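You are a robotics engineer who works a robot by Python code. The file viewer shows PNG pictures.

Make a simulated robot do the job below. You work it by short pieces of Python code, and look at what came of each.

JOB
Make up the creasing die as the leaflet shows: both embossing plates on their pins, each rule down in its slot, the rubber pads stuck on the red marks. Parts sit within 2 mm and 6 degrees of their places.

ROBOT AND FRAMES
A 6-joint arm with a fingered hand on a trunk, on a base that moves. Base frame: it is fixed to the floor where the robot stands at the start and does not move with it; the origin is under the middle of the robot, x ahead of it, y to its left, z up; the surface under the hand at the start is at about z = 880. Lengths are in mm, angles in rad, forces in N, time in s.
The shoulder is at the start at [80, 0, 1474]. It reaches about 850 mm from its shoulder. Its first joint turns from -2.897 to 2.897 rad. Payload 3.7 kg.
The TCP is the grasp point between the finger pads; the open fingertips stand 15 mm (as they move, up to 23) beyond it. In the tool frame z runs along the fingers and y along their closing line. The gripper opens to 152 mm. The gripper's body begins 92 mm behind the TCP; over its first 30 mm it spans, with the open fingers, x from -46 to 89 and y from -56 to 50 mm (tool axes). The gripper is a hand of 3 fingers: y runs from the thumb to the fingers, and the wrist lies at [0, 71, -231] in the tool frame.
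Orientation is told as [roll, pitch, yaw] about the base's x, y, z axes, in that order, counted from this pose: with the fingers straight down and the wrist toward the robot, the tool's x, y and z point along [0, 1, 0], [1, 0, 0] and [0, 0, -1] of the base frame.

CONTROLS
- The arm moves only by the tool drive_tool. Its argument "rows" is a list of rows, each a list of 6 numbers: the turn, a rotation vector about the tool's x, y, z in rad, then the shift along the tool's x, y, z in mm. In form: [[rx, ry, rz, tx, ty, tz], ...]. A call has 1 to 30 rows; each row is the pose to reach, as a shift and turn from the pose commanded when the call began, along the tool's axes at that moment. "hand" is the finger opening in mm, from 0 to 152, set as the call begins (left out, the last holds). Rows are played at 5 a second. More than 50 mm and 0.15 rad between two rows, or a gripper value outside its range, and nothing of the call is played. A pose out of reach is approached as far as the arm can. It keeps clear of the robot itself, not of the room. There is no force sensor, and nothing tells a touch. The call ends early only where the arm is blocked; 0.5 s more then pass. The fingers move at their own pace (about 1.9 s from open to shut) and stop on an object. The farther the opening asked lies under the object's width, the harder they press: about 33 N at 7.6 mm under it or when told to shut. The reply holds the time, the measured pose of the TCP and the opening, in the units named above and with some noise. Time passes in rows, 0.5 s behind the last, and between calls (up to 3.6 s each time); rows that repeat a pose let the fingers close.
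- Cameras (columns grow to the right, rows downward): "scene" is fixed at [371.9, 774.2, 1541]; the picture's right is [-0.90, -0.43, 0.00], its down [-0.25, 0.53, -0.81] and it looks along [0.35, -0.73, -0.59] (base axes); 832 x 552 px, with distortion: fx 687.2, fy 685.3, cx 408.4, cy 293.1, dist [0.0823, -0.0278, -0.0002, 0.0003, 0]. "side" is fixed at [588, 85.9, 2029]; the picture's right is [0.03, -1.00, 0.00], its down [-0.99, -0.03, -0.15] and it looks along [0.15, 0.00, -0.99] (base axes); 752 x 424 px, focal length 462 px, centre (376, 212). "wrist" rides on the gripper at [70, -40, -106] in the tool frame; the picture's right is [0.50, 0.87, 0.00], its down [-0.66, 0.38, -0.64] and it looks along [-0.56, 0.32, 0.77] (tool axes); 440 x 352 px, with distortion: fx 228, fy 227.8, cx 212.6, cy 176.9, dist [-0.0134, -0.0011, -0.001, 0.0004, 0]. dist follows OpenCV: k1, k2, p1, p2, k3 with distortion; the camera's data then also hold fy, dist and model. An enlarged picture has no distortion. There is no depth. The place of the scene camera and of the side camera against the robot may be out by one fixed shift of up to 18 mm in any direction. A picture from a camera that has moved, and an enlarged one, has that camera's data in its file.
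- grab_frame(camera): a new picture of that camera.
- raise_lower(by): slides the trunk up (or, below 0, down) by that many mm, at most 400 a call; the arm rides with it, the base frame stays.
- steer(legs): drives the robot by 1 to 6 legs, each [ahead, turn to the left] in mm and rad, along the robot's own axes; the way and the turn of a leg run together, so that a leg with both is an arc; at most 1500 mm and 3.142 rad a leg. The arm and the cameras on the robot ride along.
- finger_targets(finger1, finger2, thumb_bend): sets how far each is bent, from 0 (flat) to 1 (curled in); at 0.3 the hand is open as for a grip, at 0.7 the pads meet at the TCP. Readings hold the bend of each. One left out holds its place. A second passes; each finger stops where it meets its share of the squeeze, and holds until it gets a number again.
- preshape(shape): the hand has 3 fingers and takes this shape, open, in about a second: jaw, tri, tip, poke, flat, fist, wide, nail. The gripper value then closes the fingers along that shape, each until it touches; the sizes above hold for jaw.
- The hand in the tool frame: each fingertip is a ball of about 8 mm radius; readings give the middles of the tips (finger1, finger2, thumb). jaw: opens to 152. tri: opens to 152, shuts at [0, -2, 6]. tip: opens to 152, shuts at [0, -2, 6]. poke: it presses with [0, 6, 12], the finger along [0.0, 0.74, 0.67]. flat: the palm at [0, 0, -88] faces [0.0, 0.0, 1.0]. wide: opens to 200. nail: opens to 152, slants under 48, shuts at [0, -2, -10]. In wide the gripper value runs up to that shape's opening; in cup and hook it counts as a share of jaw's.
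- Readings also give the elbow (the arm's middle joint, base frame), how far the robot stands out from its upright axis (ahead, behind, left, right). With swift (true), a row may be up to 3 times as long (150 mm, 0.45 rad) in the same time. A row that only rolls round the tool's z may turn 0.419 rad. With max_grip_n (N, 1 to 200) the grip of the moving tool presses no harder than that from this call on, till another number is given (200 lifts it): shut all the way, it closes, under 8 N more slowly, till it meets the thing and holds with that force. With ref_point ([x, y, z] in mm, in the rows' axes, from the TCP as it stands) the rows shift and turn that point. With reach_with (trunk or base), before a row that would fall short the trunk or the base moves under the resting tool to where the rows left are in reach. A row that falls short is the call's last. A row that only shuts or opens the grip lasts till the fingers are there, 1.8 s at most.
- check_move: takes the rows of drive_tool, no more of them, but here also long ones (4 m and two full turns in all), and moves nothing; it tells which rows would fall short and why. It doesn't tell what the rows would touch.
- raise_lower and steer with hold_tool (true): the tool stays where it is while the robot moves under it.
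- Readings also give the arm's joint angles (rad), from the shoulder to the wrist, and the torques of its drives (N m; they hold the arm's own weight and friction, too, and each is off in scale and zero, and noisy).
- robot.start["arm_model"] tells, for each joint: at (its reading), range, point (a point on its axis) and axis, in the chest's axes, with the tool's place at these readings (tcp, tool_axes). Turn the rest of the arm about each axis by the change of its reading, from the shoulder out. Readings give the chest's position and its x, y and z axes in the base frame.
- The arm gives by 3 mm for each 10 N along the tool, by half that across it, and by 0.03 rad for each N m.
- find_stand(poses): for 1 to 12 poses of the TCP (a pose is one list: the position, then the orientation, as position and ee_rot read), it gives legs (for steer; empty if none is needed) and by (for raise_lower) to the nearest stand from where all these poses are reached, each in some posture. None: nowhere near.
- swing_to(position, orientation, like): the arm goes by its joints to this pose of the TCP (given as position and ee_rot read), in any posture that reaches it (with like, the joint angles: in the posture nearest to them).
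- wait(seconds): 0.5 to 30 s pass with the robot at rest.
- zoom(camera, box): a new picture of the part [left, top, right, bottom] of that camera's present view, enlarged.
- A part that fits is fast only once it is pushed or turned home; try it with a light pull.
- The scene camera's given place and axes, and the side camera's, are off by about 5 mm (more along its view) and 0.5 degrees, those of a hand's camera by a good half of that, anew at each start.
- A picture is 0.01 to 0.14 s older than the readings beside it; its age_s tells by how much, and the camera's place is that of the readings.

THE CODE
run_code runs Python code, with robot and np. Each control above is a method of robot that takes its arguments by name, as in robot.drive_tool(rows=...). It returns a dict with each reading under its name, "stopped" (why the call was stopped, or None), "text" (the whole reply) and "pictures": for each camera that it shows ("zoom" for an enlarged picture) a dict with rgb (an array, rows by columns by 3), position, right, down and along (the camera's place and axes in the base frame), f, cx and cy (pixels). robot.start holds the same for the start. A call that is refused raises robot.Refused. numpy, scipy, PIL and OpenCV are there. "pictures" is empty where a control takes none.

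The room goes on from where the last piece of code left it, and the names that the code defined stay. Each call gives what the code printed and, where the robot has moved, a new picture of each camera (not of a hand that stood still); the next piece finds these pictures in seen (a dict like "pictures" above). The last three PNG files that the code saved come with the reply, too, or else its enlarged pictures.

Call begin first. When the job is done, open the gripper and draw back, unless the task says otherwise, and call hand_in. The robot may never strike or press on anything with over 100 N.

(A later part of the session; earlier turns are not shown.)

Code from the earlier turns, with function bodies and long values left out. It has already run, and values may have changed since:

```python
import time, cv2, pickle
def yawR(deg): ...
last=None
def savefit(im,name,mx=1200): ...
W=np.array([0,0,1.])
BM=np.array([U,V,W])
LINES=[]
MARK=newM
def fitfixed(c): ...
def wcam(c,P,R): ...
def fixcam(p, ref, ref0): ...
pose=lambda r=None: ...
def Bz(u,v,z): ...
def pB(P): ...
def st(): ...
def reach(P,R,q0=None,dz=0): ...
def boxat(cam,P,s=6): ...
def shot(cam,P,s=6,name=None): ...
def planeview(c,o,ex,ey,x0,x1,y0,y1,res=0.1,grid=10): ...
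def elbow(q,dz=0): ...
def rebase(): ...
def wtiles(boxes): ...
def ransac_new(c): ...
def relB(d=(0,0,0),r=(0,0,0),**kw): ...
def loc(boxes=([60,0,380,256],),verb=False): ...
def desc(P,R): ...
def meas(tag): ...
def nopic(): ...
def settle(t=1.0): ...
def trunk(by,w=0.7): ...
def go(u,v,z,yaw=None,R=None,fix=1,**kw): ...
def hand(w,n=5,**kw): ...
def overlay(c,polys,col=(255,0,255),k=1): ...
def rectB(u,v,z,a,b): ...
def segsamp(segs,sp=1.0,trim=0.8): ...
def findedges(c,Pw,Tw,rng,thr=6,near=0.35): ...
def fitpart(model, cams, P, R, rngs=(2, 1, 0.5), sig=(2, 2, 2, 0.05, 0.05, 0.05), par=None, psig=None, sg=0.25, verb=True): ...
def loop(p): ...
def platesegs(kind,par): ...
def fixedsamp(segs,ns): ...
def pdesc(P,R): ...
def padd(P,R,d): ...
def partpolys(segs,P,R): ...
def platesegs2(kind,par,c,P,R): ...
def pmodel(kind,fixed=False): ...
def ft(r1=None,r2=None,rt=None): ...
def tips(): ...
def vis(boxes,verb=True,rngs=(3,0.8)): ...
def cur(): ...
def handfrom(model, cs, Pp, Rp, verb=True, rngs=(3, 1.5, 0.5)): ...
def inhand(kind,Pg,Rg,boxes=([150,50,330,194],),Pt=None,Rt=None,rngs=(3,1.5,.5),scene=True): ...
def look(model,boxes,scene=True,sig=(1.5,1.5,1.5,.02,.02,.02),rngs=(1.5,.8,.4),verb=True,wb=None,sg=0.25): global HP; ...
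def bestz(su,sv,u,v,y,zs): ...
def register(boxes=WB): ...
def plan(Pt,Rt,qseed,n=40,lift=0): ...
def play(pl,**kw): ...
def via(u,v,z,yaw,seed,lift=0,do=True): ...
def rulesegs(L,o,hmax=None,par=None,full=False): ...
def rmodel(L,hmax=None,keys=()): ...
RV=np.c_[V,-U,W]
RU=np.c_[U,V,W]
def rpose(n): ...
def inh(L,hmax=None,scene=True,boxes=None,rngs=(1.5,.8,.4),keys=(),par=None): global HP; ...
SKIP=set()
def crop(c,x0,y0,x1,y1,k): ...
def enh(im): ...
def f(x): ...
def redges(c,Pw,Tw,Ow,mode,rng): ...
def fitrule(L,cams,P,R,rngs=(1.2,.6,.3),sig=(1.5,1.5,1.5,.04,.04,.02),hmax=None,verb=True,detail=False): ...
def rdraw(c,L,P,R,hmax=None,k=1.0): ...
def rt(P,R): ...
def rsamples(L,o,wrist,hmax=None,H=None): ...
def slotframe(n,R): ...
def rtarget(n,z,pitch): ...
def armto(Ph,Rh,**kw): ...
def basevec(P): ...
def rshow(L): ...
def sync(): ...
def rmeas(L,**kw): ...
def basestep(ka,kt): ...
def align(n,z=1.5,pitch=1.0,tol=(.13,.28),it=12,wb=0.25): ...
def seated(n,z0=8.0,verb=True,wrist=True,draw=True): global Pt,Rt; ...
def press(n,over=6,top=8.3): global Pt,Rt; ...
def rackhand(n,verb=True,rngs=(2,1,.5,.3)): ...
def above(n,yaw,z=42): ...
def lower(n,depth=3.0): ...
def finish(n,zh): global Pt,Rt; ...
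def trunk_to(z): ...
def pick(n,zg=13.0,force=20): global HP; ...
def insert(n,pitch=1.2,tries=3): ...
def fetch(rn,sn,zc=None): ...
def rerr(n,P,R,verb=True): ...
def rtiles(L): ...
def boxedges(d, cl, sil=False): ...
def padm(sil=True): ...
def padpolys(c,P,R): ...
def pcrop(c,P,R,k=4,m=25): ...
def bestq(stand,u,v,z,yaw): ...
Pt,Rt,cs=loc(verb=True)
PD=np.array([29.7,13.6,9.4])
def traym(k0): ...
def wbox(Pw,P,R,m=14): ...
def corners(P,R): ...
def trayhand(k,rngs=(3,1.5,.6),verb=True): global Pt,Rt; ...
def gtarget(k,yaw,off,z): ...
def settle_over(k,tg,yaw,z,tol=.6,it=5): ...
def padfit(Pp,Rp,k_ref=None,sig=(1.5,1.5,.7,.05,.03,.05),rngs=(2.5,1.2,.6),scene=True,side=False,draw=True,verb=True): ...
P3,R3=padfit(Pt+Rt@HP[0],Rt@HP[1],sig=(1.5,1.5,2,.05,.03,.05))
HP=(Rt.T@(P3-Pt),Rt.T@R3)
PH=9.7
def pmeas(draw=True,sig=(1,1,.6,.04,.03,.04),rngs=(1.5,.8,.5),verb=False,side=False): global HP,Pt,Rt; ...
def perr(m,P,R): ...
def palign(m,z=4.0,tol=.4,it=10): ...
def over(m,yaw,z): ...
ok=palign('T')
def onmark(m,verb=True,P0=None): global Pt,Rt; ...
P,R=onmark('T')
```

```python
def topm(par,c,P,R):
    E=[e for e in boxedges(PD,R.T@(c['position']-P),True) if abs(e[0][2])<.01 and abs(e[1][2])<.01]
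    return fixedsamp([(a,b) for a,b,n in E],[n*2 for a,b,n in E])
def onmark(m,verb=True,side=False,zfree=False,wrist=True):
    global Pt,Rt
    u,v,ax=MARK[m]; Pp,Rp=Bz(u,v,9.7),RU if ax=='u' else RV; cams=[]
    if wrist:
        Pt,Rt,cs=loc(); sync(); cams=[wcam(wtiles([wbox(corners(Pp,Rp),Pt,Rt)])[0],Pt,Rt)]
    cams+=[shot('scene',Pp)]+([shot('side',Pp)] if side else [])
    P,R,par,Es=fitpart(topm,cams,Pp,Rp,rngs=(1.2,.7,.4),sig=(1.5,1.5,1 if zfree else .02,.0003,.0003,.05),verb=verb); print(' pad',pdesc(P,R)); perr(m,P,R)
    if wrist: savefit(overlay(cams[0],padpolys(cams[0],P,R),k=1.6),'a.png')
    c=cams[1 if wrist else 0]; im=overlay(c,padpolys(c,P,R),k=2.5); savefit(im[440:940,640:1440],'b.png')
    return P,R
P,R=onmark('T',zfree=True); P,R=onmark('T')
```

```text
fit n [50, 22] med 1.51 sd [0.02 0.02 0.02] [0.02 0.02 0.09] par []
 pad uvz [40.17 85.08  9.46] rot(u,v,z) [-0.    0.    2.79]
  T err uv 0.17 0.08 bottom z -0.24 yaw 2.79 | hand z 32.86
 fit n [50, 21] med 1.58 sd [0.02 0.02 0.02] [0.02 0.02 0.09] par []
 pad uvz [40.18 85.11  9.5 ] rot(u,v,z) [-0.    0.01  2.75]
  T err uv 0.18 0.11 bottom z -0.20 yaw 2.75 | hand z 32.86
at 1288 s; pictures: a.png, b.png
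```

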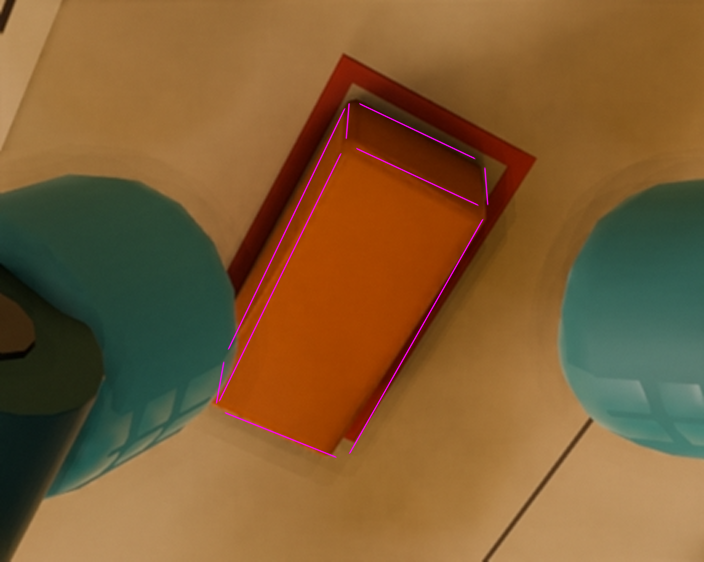

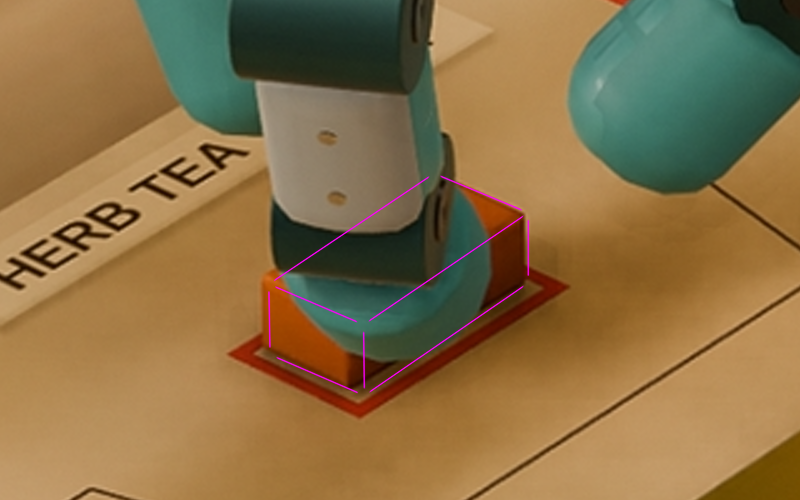

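```python
def omask(c):
    im=cv2.GaussianBlur(c['rgb'].astype(np.float32),(0,0),.8); r,g,b=im[...,0]+1,im[...,1],im[...,2]
    m=((g/r>.30)&(g/r<.56)&(b/r<.17)&(r>70)).astype(np.uint8); k=max(3,int(c['f']/np.linalg.norm(c['position']-Bz(0,0,0))*.0)+5)
    m=cv2.morphologyEx(m,cv2.MORPH_OPEN,np.ones((k,k),np.uint8)); m=cv2.morphologyEx(m,cv2.MORPH_CLOSE,np.ones((3,3),np.uint8))
    o=np.repeat((40+m*200)[...,None],3,2).astype(np.uint8); fing=(g>r*.93+3); o[fing]=(0,120,0)
    c=dict(c); c['rgb']=o; return c
def onmark(m,verb=True,side=False,zfree=False,wrist=True,dbg=False):
    global Pt,Rt
    u,v,ax=MARK[m]; Pp,Rp=Bz(u,v,9.7),RU if ax=='u' else RV; cams=[]
    if wrist:
        Pt,Rt,cs=loc(); sync(); cams=[wcam(wtiles([wbox(corners(Pp,Rp),Pt,Rt)])[0],Pt,Rt)]
    cams+=[shot('scene',Pp)]+([shot('side',Pp)] if side else []); mc=[omask(c) for c in cams]
    P,R,par,Es=fitpart(topm,mc,Pp,Rp,rngs=(2.5,1,.5),sig=(1.5,1.5,1 if zfree else .02,.0003,.0003,.05),verb=verb); print(' pad',pdesc(P,R)); perr(m,P,R)
    if dbg: cams=mc
    if wrist: savefit(overlay(cams[0],padpolys(cams[0],P,R),k=1.6),'a.png')
    c=cams[1 if wrist else 0]; im=overlay(c,padpolys(c,P,R),k=2.5); savefit(im[440:940,640:1440],'b.png')
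    return P,R
P,R=onmark('T',zfree=True); P,R=onmark('T',dbg=True)
```

```text
fit n [54, 13] med 0.3 sd [0.01 0.02 0.03] [0.02 0.02 0.09] par []
 pad uvz [40.03 85.66  9.3 ] rot(u,v,z) [-0.   -0.   -0.68]
  T err uv 0.03 0.65 bottom z -0.40 yaw -0.68 | hand z 32.86
 fit n [54, 13] med 0.29 sd [0.01 0.02 0.03] [0.02 0.02 0.09] par []
 pad uvz [40.03 85.67  9.31] rot(u,v,z) [-0.   -0.   -0.65]
  T err uv 0.03 0.67 bottom z -0.39 yaw -0.65 | hand z 32.86
at 1288 s; pictures: a.png, b.png
```

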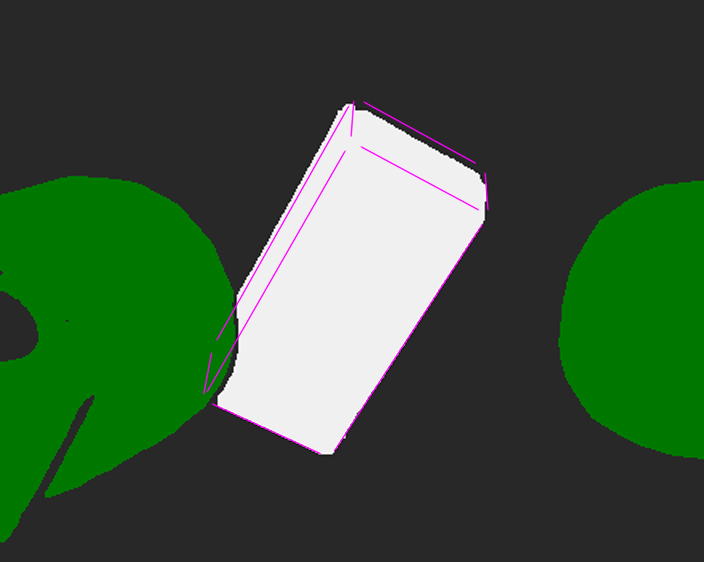

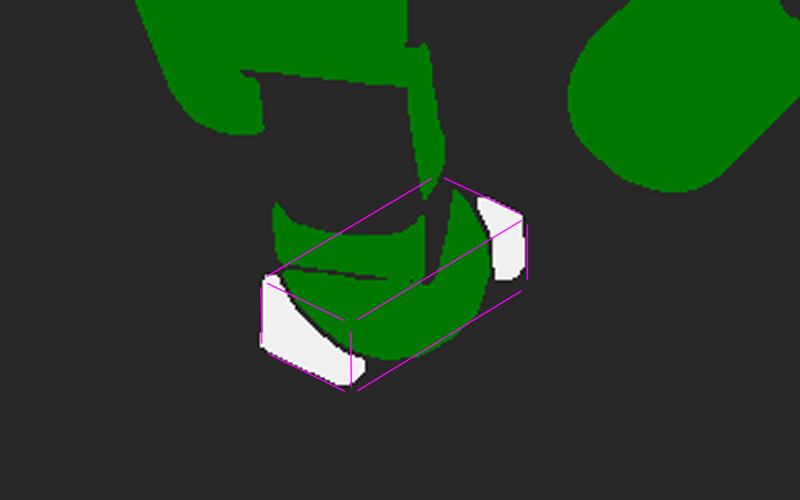

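```python
def ppress(m,P,yaw,over_=7.0,off=5.8):
    global Pt,Rt
    hand(0,n=8,max_grip_n=7); R=yawR(yaw); tg=pB(P-off*R[:,1]); tg[2]=10+15.3+5
    for i in range(5):
        Pt,Rt,cs=loc(); e=tg-pB(Pt)
        if np.abs(e[:2]).max()<.8 and abs(e[2])<2.5: break
        relB(e,step=6); settle(.8)
    z0=pB(Pt)[2]; t0=np.array(last['joint torques']); print(' before',desc(Pt,Rt),tips())
    trunk(25.3-over_-z0,w=1.5); Pt,Rt,cs=loc(); print(' press',desc(Pt,Rt),tips(),'give %.1f'%(pB(Pt)[2]-25.3+over_),np.round(np.array(last['joint torques'])-t0,1))
    shot('scene',P,name='c.png'); trunk(over_+10); hand(30,n=4)
ppress('T',P,180); P,R=onmark('T')
```

```text
before uvz [39.92 92.26 30.38] yaw 179.41 tilt [ 0.14 -0.23] [(7.6, 7.2), (7.1, 6.5), (7.1, 6.0)]
 press uvz [39.87 92.4  25.07] yaw 179.39 tilt [ 0.1  -0.07] [(7.6, 7.2), (7.1, 6.5), (7.1, 6.0)] give 6.8 [-1.1 -3.9  0.  -2.8 -0.1  0.1  0. ]
 fit n [41, 26] med 0.27 sd [0.02 0.02 0.02] [0.02 0.02 0.14] par []
 pad uvz [40.1  85.65  9.46] rot(u,v,z) [-0.   -0.   -0.07]
  T err uv 0.10 0.65 bottom z -0.24 yaw -0.07 | hand z 31.41
at 1299 s; pictures: scene, wrist, side, c.png, a.png, b.png
```

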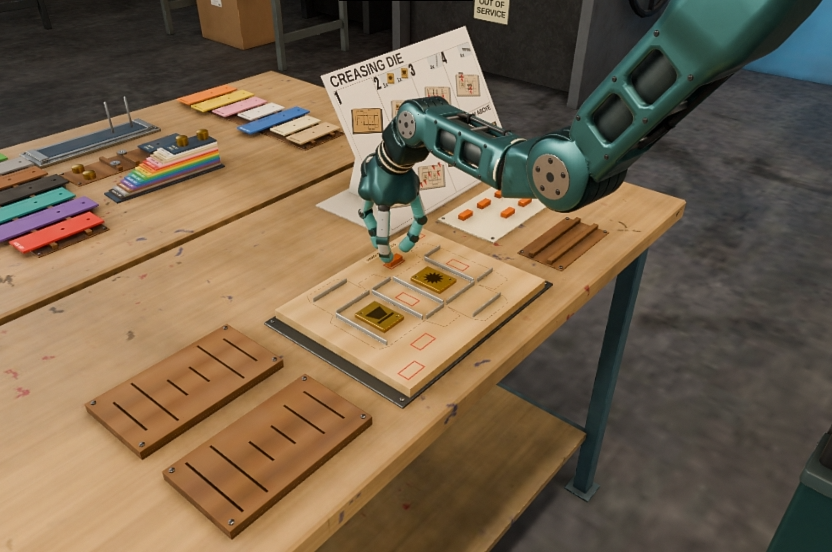

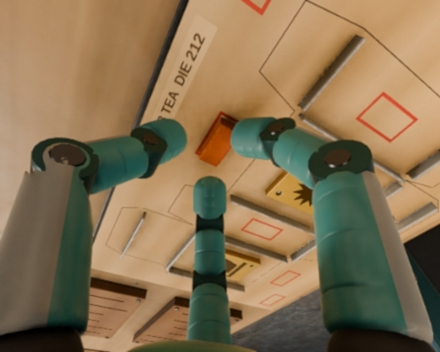

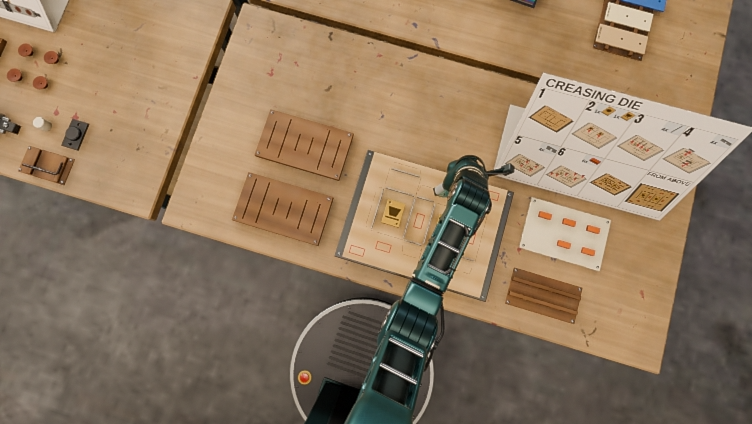

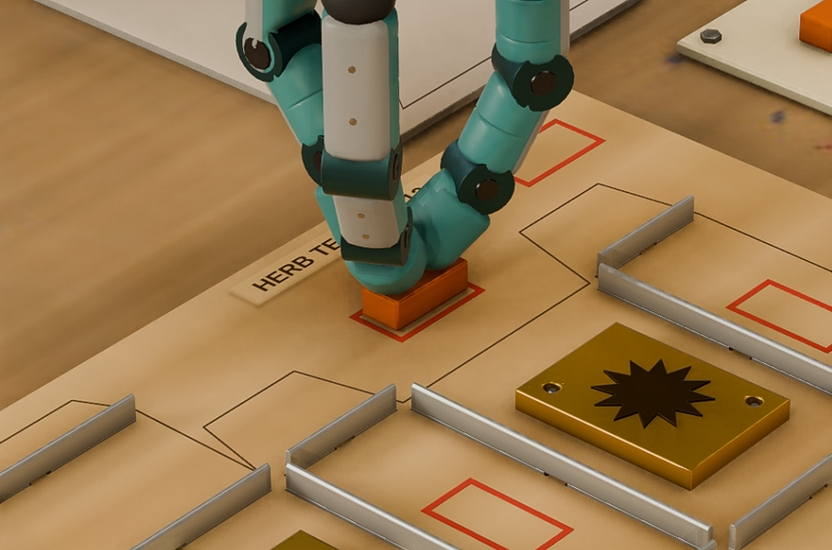

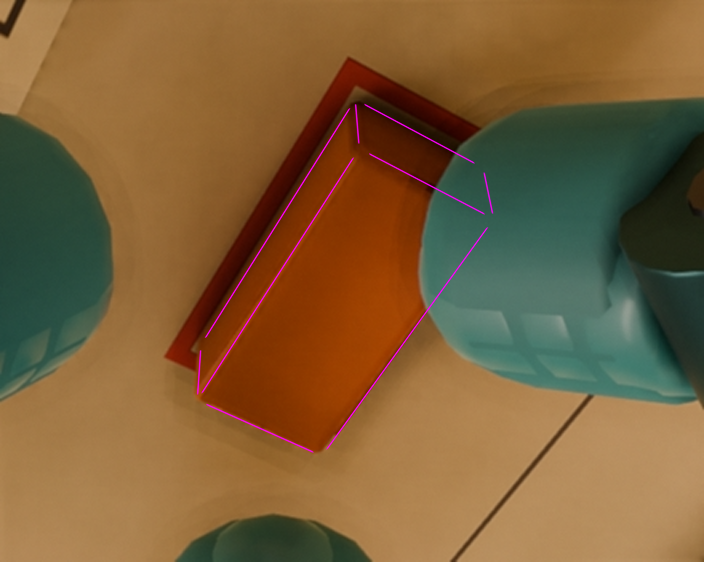

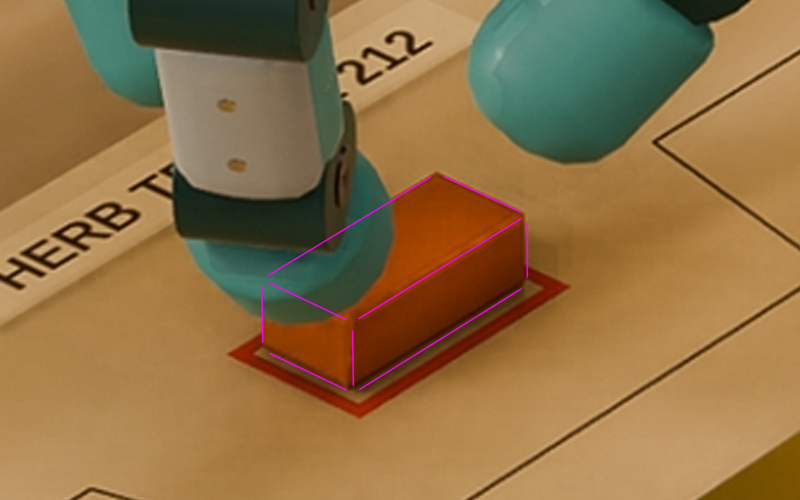

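```python
def tohand(tg,tol=.6,it=6):
    global Pt,Rt
    for i in range(it):
        Pt,Rt,cs=loc(); e=np.array(tg)-pB(Pt)
        if np.abs(e[:2]).max()<tol and abs(e[2])<2.0: return True
        relB(e,step=6); settle(.8)
    return False
print(last['chest position'][2]); trunk_to(1455)
tg=pB(P+5.9*yawR(180)[:,1]); tg[2]=30; print(tohand(tg)); trunk(17.0-pB(Pt)[2]); print(ft(16.5,16.5,19.5)); print(ft(15.5,15.5,18))
P1,R1=onmark('T',zfree=True); t0=np.array(last['joint torques'])
trunk(2.5); print(tips(),np.round(np.array(last['joint torques'])-t0,1)); P2,R2=onmark('T',zfree=True)
```

```text
1477.0
True
[(18.9, 6.1), (18.5, 6.9), (20.5, 7.2)]
[(16.1, 6.5), (15.8, 5.8), (21.7, 5.6)]
 fit n [42, 13] med 0.68 sd [0.02 0.02 0.03] [0.02 0.02 0.21] par []
 pad uvz [40.05 85.49  9.78] rot(u,v,z) [ 0.   -0.   -0.67]
  T err uv 0.05 0.49 bottom z 0.08 yaw -0.67 | hand z 17.02
[(16.1, 6.5), (15.8, 5.3), (19.7, 6.0)] [ 0.5 -0.1 -0.5 -0.   0.1 -0.1 -0. ]
 fit n [41, 14] med 0.88 sd [0.02 0.03 0.03] [0.02 0.02 0.18] par []
 pad uvz [39.29 85.95 10.43] rot(u,v,z) [ 0.    0.   -0.71]
  T err uv -0.71 0.95 bottom z 0.73 yaw -0.71 | hand z 19.38
at 1309 s; pictures: scene, wrist, side, a.png, b.png
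```

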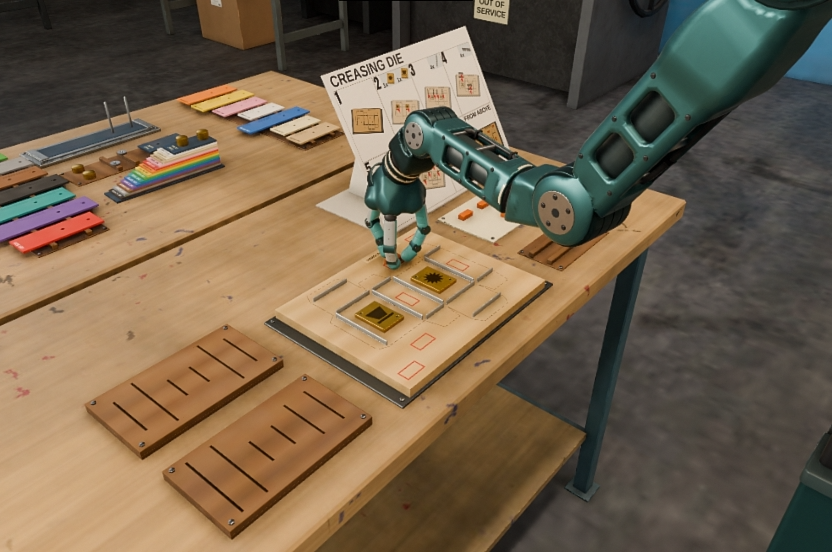

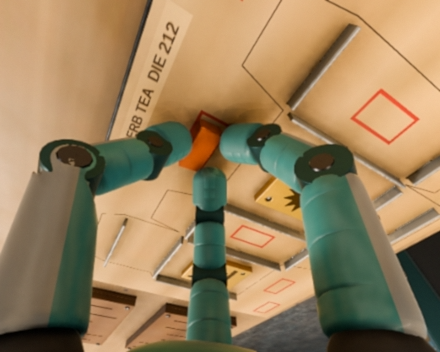

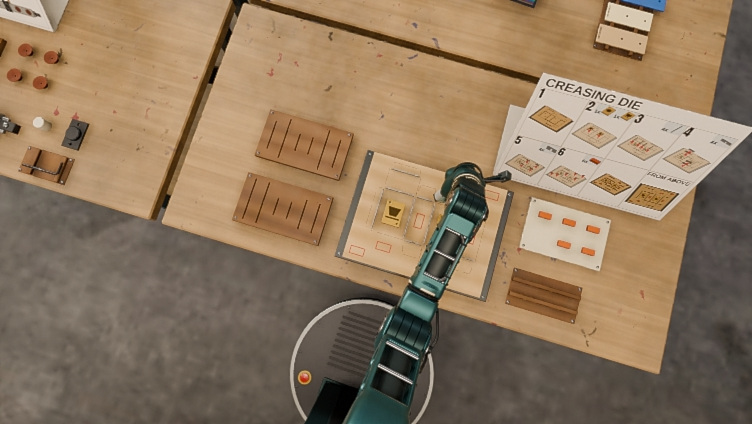

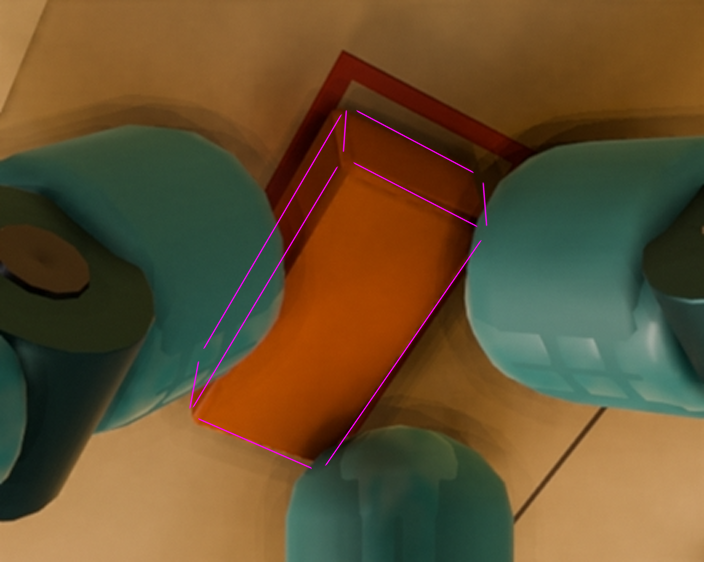

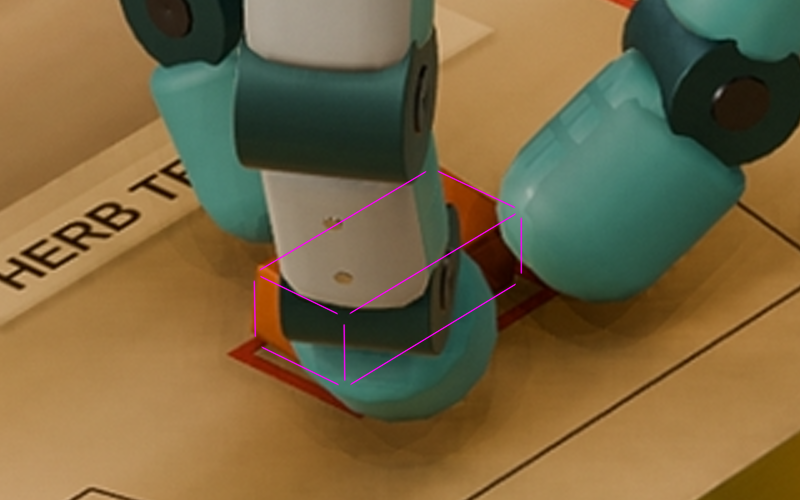

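```python
HP=(Rt.T@(P2+1.0*W-Pt),Rt.T@R2)
P,R=pmeas(sig=(1,1,1.5,.08,.04,.04),verb=True); perr('T',P,R); c1=wtiles([[160,90,260,170]])[0]['rgb']
trunk(2.0); print(tips()); P,R=pmeas(sig=(1,1,1.5,.08,.04,.04),verb=True); perr('T',P,R); c2=wtiles([[160,90,260,170]])[0]['rgb']
savefit(np.hstack([c1,c2]),'c.png')
```

```text
fit n [49, 27] med 0.97 sd [0.04 0.03 0.03] [0.19 0.45 0.11] par []
 pad uvz [39.11 85.51 10.35] rot(u,v,z) [ 9.67 -1.09 -0.34] in tool [-1.24 -6.07  9.  ]
  T err uv -0.70 2.14 bottom z 0.79 yaw -0.34 | hand z 19.37
[(16.1, 6.5), (15.8, 5.3), (19.7, 6.0)]
 fit n [39, 8] med 1.54 sd [0.06 0.04 0.05] [0.26 0.78 0.13] par []
 pad uvz [40.6  85.35 13.35] rot(u,v,z) [17.27 -4.24  2.08] in tool [ 0.23 -5.89  7.88]
  T err uv 1.18 3.25 bottom z 4.11 yaw 2.08 | hand z 21.26
at 1310 s; pictures: scene, wrist, side, a.png, b.png, c.png
```

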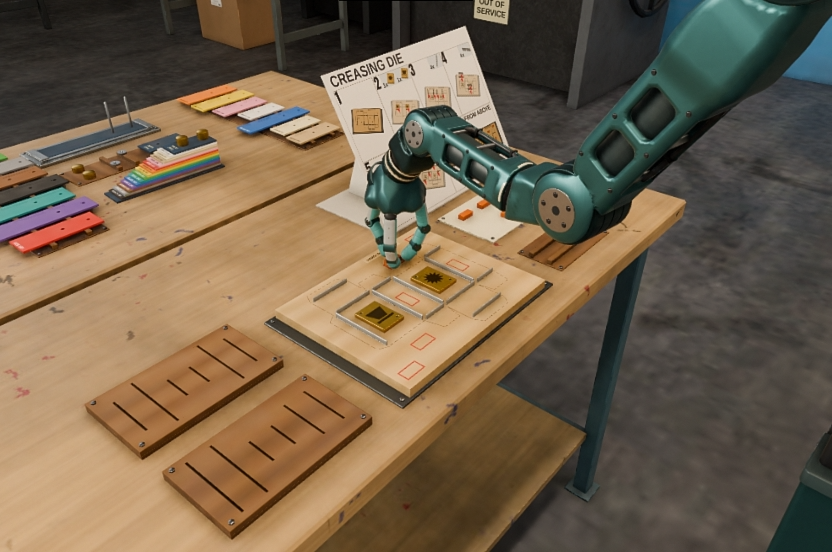

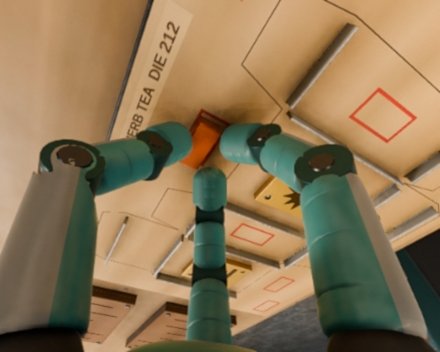

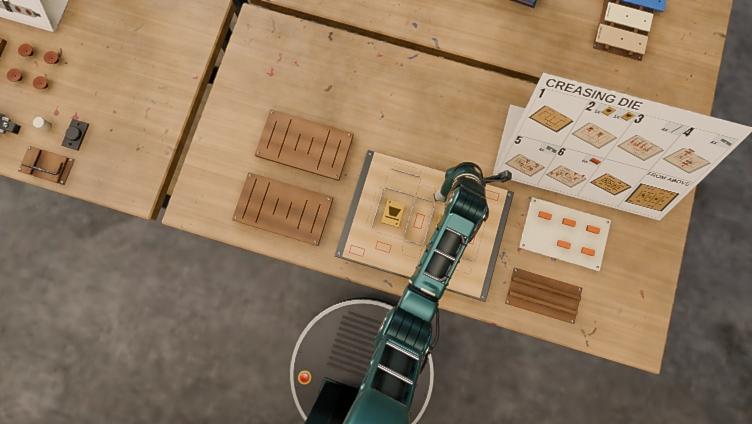

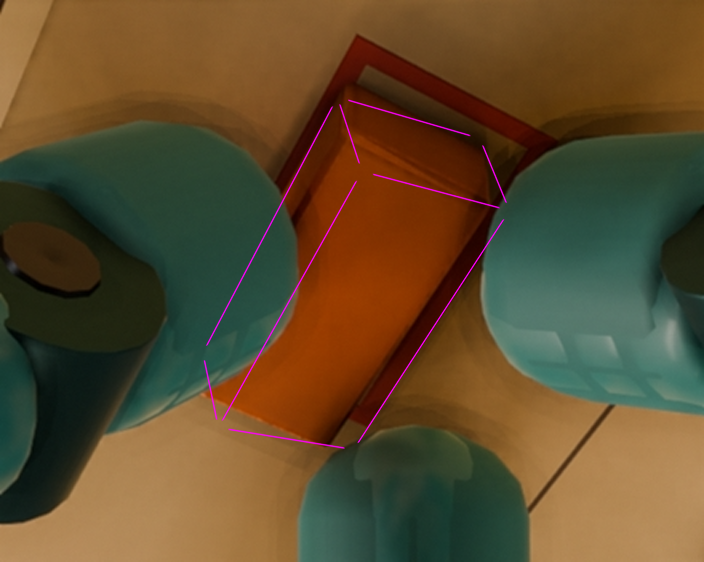

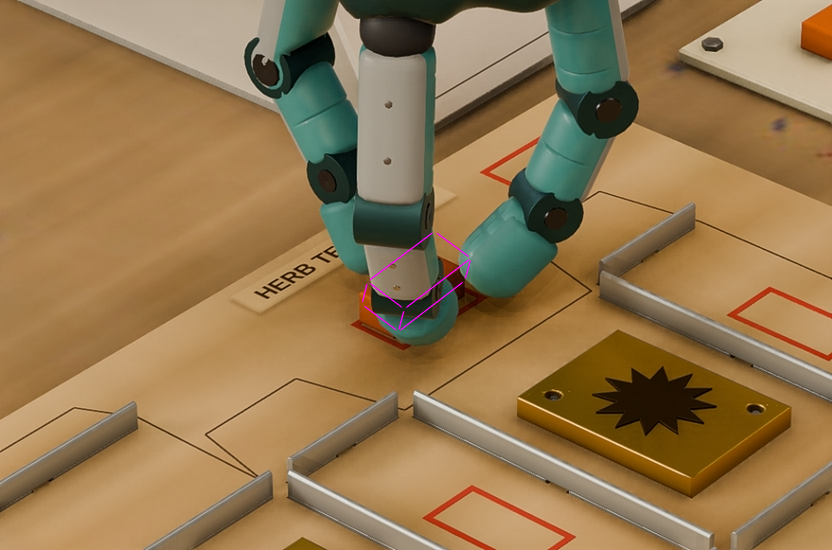

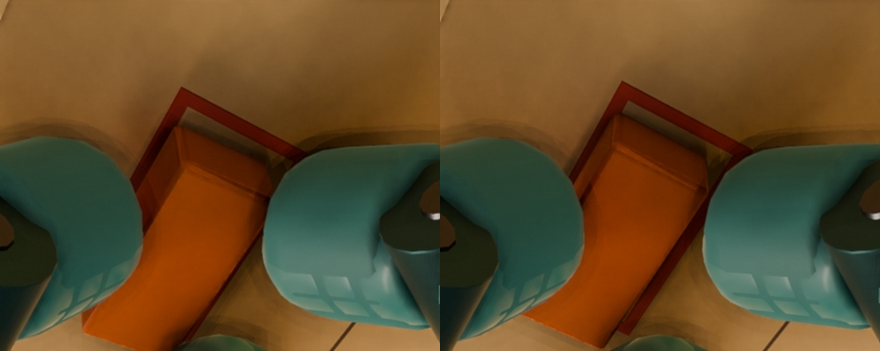

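```python
print(ft(24,24,27)); trunk(14); P,R=onmark('T',zfree=True); P,R=onmark('T')
```

```text
[(25.7, 5.7), (25.8, 6.0), (26.7, 6.4)]
 fit n [54, 11] med 0.57 sd [0.02 0.03 0.03] [0.02 0.02 0.1 ] par []
 pad uvz [39.27 86.62  9.36] rot(u,v,z) [ 0.  -0.  -1.5]
  T err uv -0.73 1.62 bottom z -0.34 yaw -1.50 | hand z 35.57
 fit n [54, 11] med 0.66 sd [0.02 0.03 0.03] [0.02 0.02 0.1 ] par []
 pad uvz [39.28 86.62  9.36] rot(u,v,z) [ 0.   -0.   -1.51]
  T err uv -0.72 1.62 bottom z -0.34 yaw -1.51 | hand z 35.57
at 1314 s; pictures: scene, wrist, side, a.png, b.png
```

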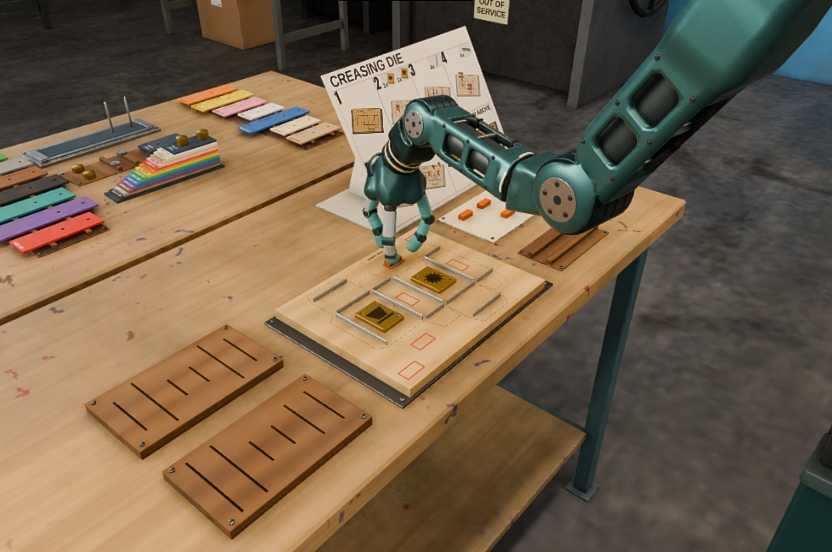

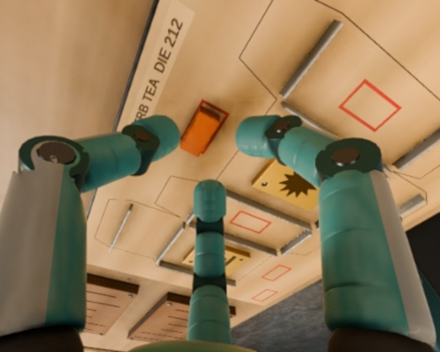

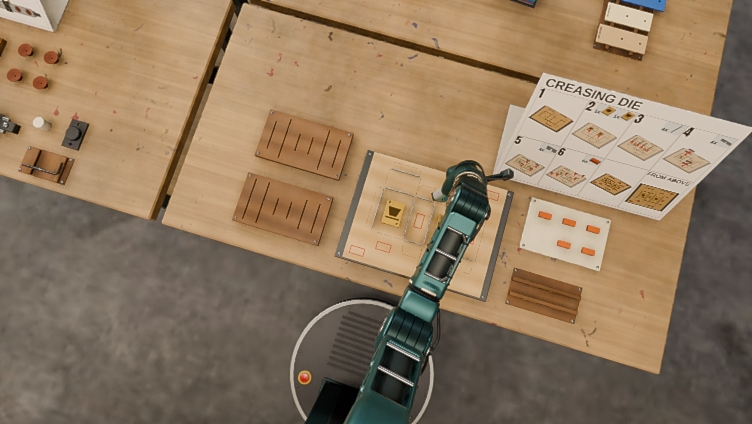

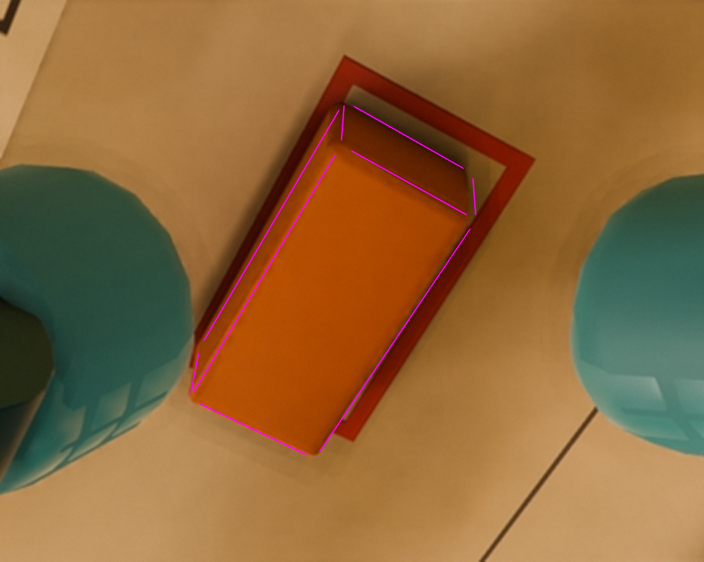

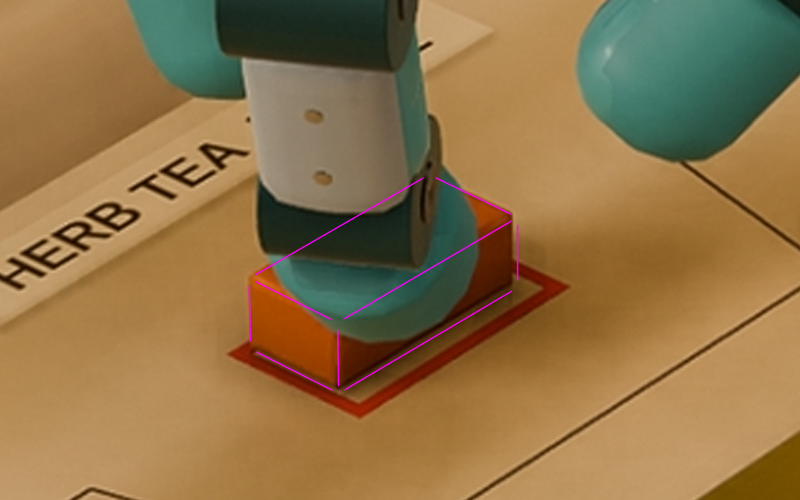

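```python
tg=pB(P+5.9*yawR(180)[:,1]); tg[2]=30; print(tohand(tg)); trunk(16.0-pB(Pt)[2]); Pt,Rt,cs=loc(); print(desc(Pt,Rt),Rt.T@(P-Pt))
print(ft(16.5,16.5,19.5)); print(ft(14,14,17.5))
HP=(Rt.T@(P-Pt),Rt.T@R); trunk(5); print(tips())
P,R=pmeas(sig=(1,1,1.,.06,.03,.04),verb=True); perr('T',P,R)
```

```text
True
uvz [39.06 80.93 15.5 ] yaw 179.41 tilt [ 0.15 -0.25] [ 0.1458 -5.7216  6.1193]
[(18.0, 6.2), (17.9, 5.6), (21.1, 5.6)]
[(16.4, 6.8), (15.8, 6.8), (18.7, 7.1)]
[(16.4, 6.8), (15.8, 6.8), (18.7, 7.1)]
 fit n [39, 26] med 0.43 sd [0.03 0.03 0.03] [0.22 0.35 0.13] par []
 pad uvz [39.2  86.27 13.86] rot(u,v,z) [ 0.58 -1.7  -0.31] in tool [ 0.16 -5.75  6.79]
  T err uv -0.51 1.36 bottom z 4.16 yaw -0.31 | hand z 20.67
at 1321 s; pictures: scene, wrist, side, a.png, b.png
```

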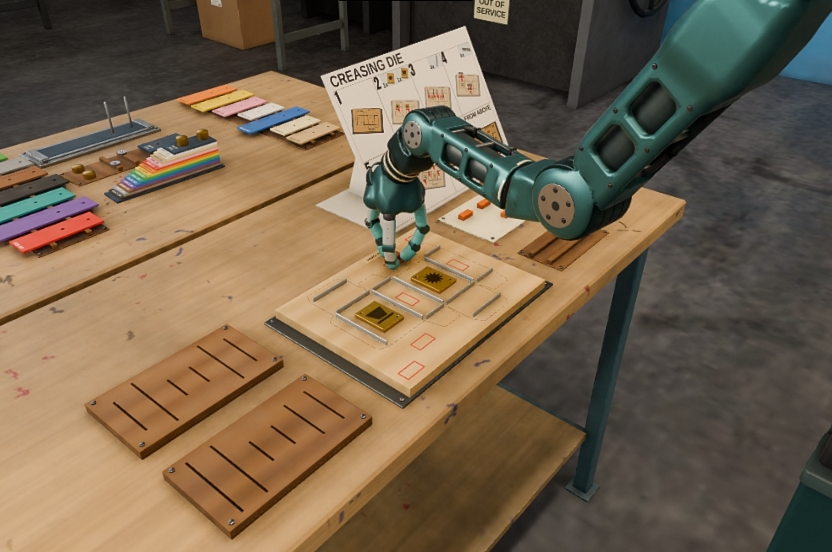

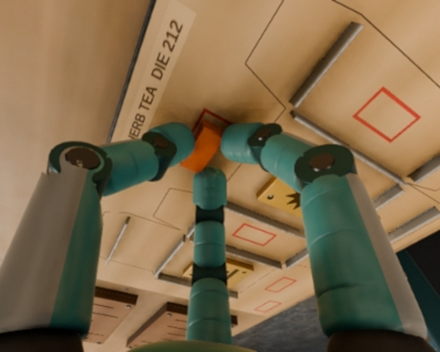

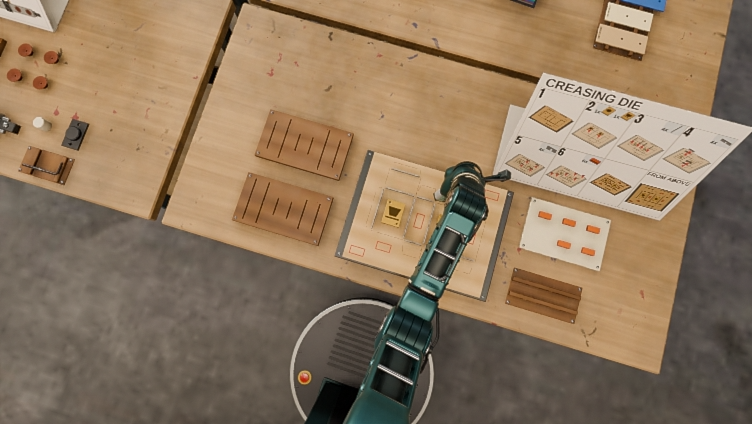

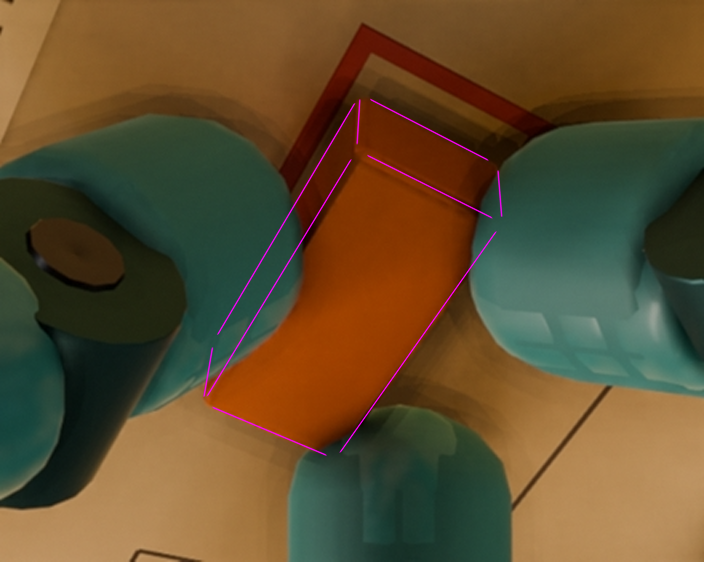

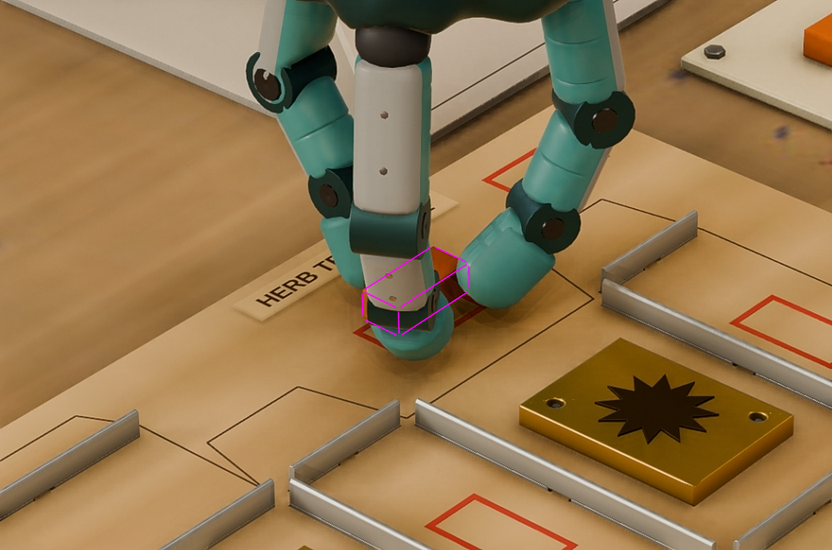

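```python
def setdown(m,rel_=(22.5,22.5,25)):
    ok=palign(m,tol=.33,it=14); assert ok
    P,R=Pt+Rt@HP[0],Rt@HP[1]; e,a=perr(m,P,R)
    by=max(-e[2]-0.2,15.4-pB(Pt)[2]); trunk(by); P,R=pmeas(); perr(m,P,R)
    print(ft(*rel_)); trunk(15); return onmark(m)
P,R=setdown('T')
```

```text
pad uvz [39.19 86.28 13.87] rot(u,v,z) [ 0.46 -1.94 -0.11] in tool [ 0.15 -5.76  6.77]
  T err uv -0.48 1.35 bottom z 4.18 yaw -0.11 | hand z 20.67
 pad uvz [39.08 84.97 14.75] rot(u,v,z) [ 0.69 -1.98 -0.18] in tool [ 0.13 -5.72  6.81]
  T err uv -0.58 0.08 bottom z 5.06 yaw -0.18 | hand z 21.59
 pad uvz [40.53 84.97 13.65] rot(u,v,z) [ 0.34 -1.79 -0.14] in tool [ 0.14 -5.77  6.76]
  T err uv 0.83 0.02 bottom z 3.95 yaw -0.14 | hand z 20.43
 pad uvz [39.87 85.72 12.53] rot(u,v,z) [ 0.79 -2.08 -0.01] in tool [ 0.11 -5.69  6.82]
  T err uv 0.22 0.85 bottom z 2.84 yaw -0.01 | hand z 19.37
 pad uvz [38.86 84.83 14.08] rot(u,v,z) [ 0.56 -1.73 -0.14] in tool [ 0.16 -5.71  6.74]
  T err uv -0.85 -0.08 bottom z 4.38 yaw -0.14 | hand z 20.85
 pad uvz [39.49 84.09 14.  ] rot(u,v,z) [ 0.75 -1.81 -0.1 ] in tool [ 0.15 -5.7   6.78]
  T err uv -0.20 -0.79 bottom z 4.30 yaw -0.10 | hand z 20.79
 pad uvz [39.62 85.55 14.51] rot(u,v,z) [ 0.55 -1.89 -0.09] in tool [ 0.13 -5.73  6.81]
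  T err uv -0.06 0.64 bottom z 4.81 yaw -0.09 | hand z 21.33
 pad uvz [38.86 84.85 14.43] rot(u,v,z) [ 0.7  -1.99 -0.04] in tool [ 0.13 -5.69  6.79]
  T err uv -0.80 -0.04 bottom z 4.74 yaw -0.04 | hand z 21.25
 pad uvz [40.31 84.84 14.28] rot(u,v,z) [ 0.17 -1.86 -0.11] in tool [ 0.15 -5.79  6.78]
  T err uv 0.62 -0.13 bottom z 4.59 yaw -0.11 | hand z 21.09
 pad uvz [40.31 84.82 14.29] rot(u,v,z) [ 0.62 -2.01 -0.12] in tool [ 0.13 -5.72  6.8 ]
  T err uv 0.65 -0.07 bottom z 4.60 yaw -0.12 | hand z 21.12
 pad uvz [38.9  84.97 14.21] rot(u,v,z) [ 0.36 -1.71 -0.1 ] in tool [ 0.13 -5.74  6.8 ]
  T err uv -0.81 0.03 bottom z 4.51 yaw -0.10 | hand z 21.03
 pad uvz [39.58 84.22 14.1 ] rot(u,v,z) [ 0.46 -1.9  -0.06] in tool [ 0.14 -5.74  6.81]
  T err uv -0.10 -0.70 bottom z 4.41 yaw -0.06 | hand z 20.93
 pad uvz [39.69 85.69 15.03] rot(u,v,z) [ 0.59 -2.15 -0.06] in tool [ 0.11 -5.73  6.79]
  T err uv 0.05 0.79 bottom z 5.33 yaw -0.06 | hand z 21.84
 pad uvz [39.63 84.3  12.94] rot(u,v,z) [ 0.71 -1.73 -0.17] in tool [ 0.14 -5.72  6.8 ]
  T err uv -0.08 -0.58 bottom z 3.25 yaw -0.17 | hand z 19.76
Traceback (most recent call last):
  File "code128", line 6, in <module>
    P,R=setdown('T')
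        ~~~~~~~^^^^^
  File "code128", line 2, in setdown
    ok=palign(m,tol=.33,it=14); assert ok
                                       ^^
AssertionError
at 1339 s; pictures: scene, wrist, side, a.png, b.png
```

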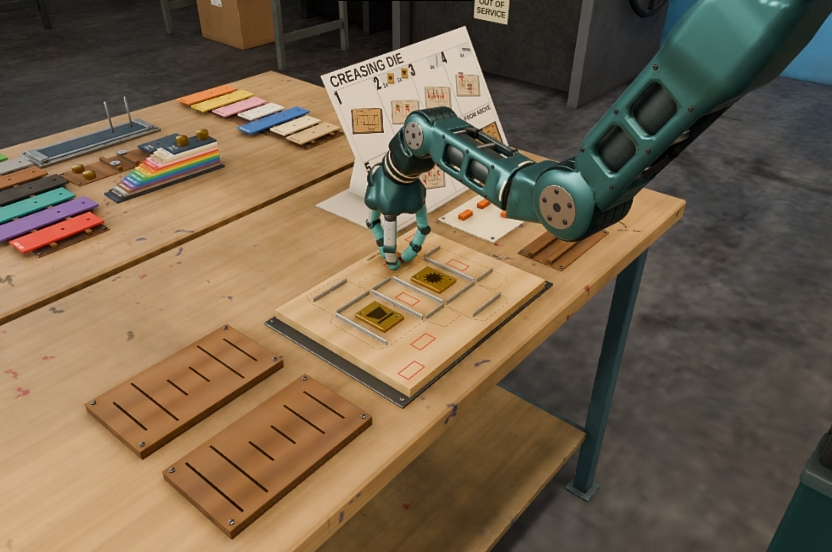

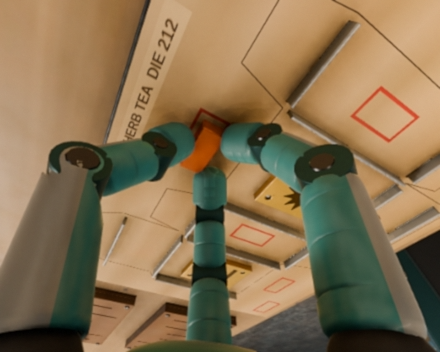

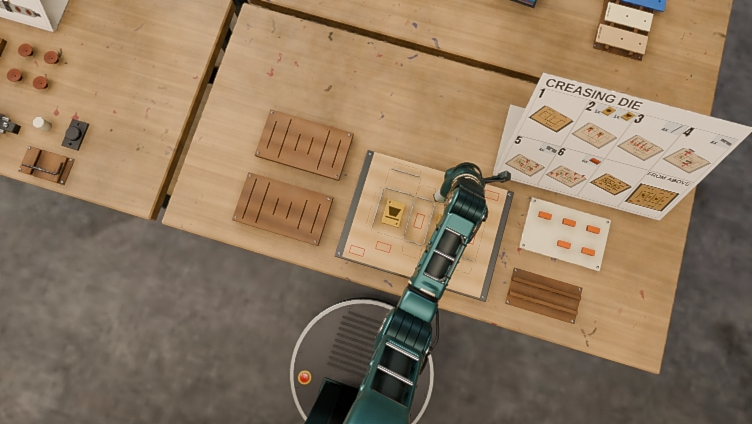

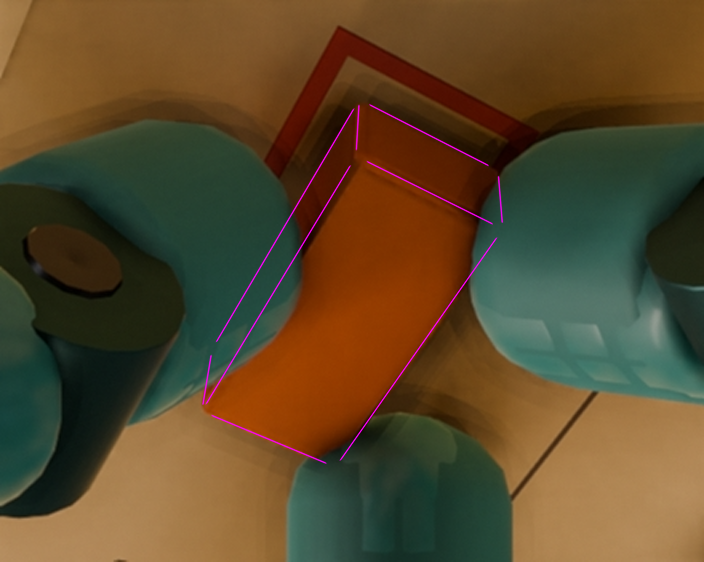

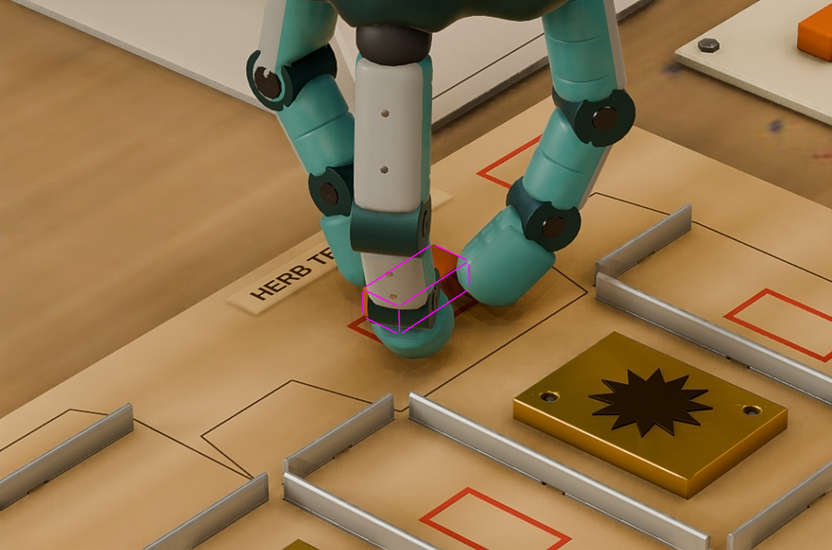

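```python
def palign(m,z=4.0,it=10):
    for i in range(it):
        P,R=pmeas(); e,a=perr(m,P,R)
        if np.hypot(*e[:2])<(.45 if i<3 else .65 if i<6 else .8) and abs(a)<1.2 and 2<e[2]<z+2.5: return True
        if i==it-1: break
        dz=z-e[2]; r=np.radians(-a) if abs(a)>.7 else 0
        relB((-e[0],-e[1],dz if abs(dz)>1 else 0),(0,0,r),step=6); settle(.9)
    return False
def setdown(m,rel_=(22.5,22.5,25),al=True):
    if al: assert palign(m)
    P,R=Pt+Rt@HP[0],Rt@HP[1]; e,a=perr(m,P,R)
    by=max(-e[2]-0.2,15.4-pB(Pt)[2]); trunk(by); P,R=pmeas(); perr(m,P,R)
    print(ft(*rel_)); trunk(15); return onmark(m)
P,R=setdown('T',al=False); print(last['chest position'])
```

```text
T err uv -0.08 -0.58 bottom z 3.25 yaw -0.17 | hand z 19.76
 pad uvz [39.44 84.2   9.89] rot(u,v,z) [ 1.98 -2.51  0.01] in tool [-0.07 -5.53  6.79]
  T err uv -0.13 -0.46 bottom z 0.21 yaw 0.01 | hand z 16.71
[(23.0, 7.5), (24.0, 5.8), (25.3, 6.5)]
 fit n [54, 16] med 0.26 sd [0.01 0.02 0.02] [0.02 0.02 0.09] par []
 pad uvz [39.5  85.39  9.36] rot(u,v,z) [-0.    0.   -1.93]
  T err uv -0.50 0.39 bottom z -0.34 yaw -1.93 | hand z 31.71
[265.3, 136.3, 1465.5]
at 1344 s; pictures: scene, wrist, side, a.png, b.png
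```

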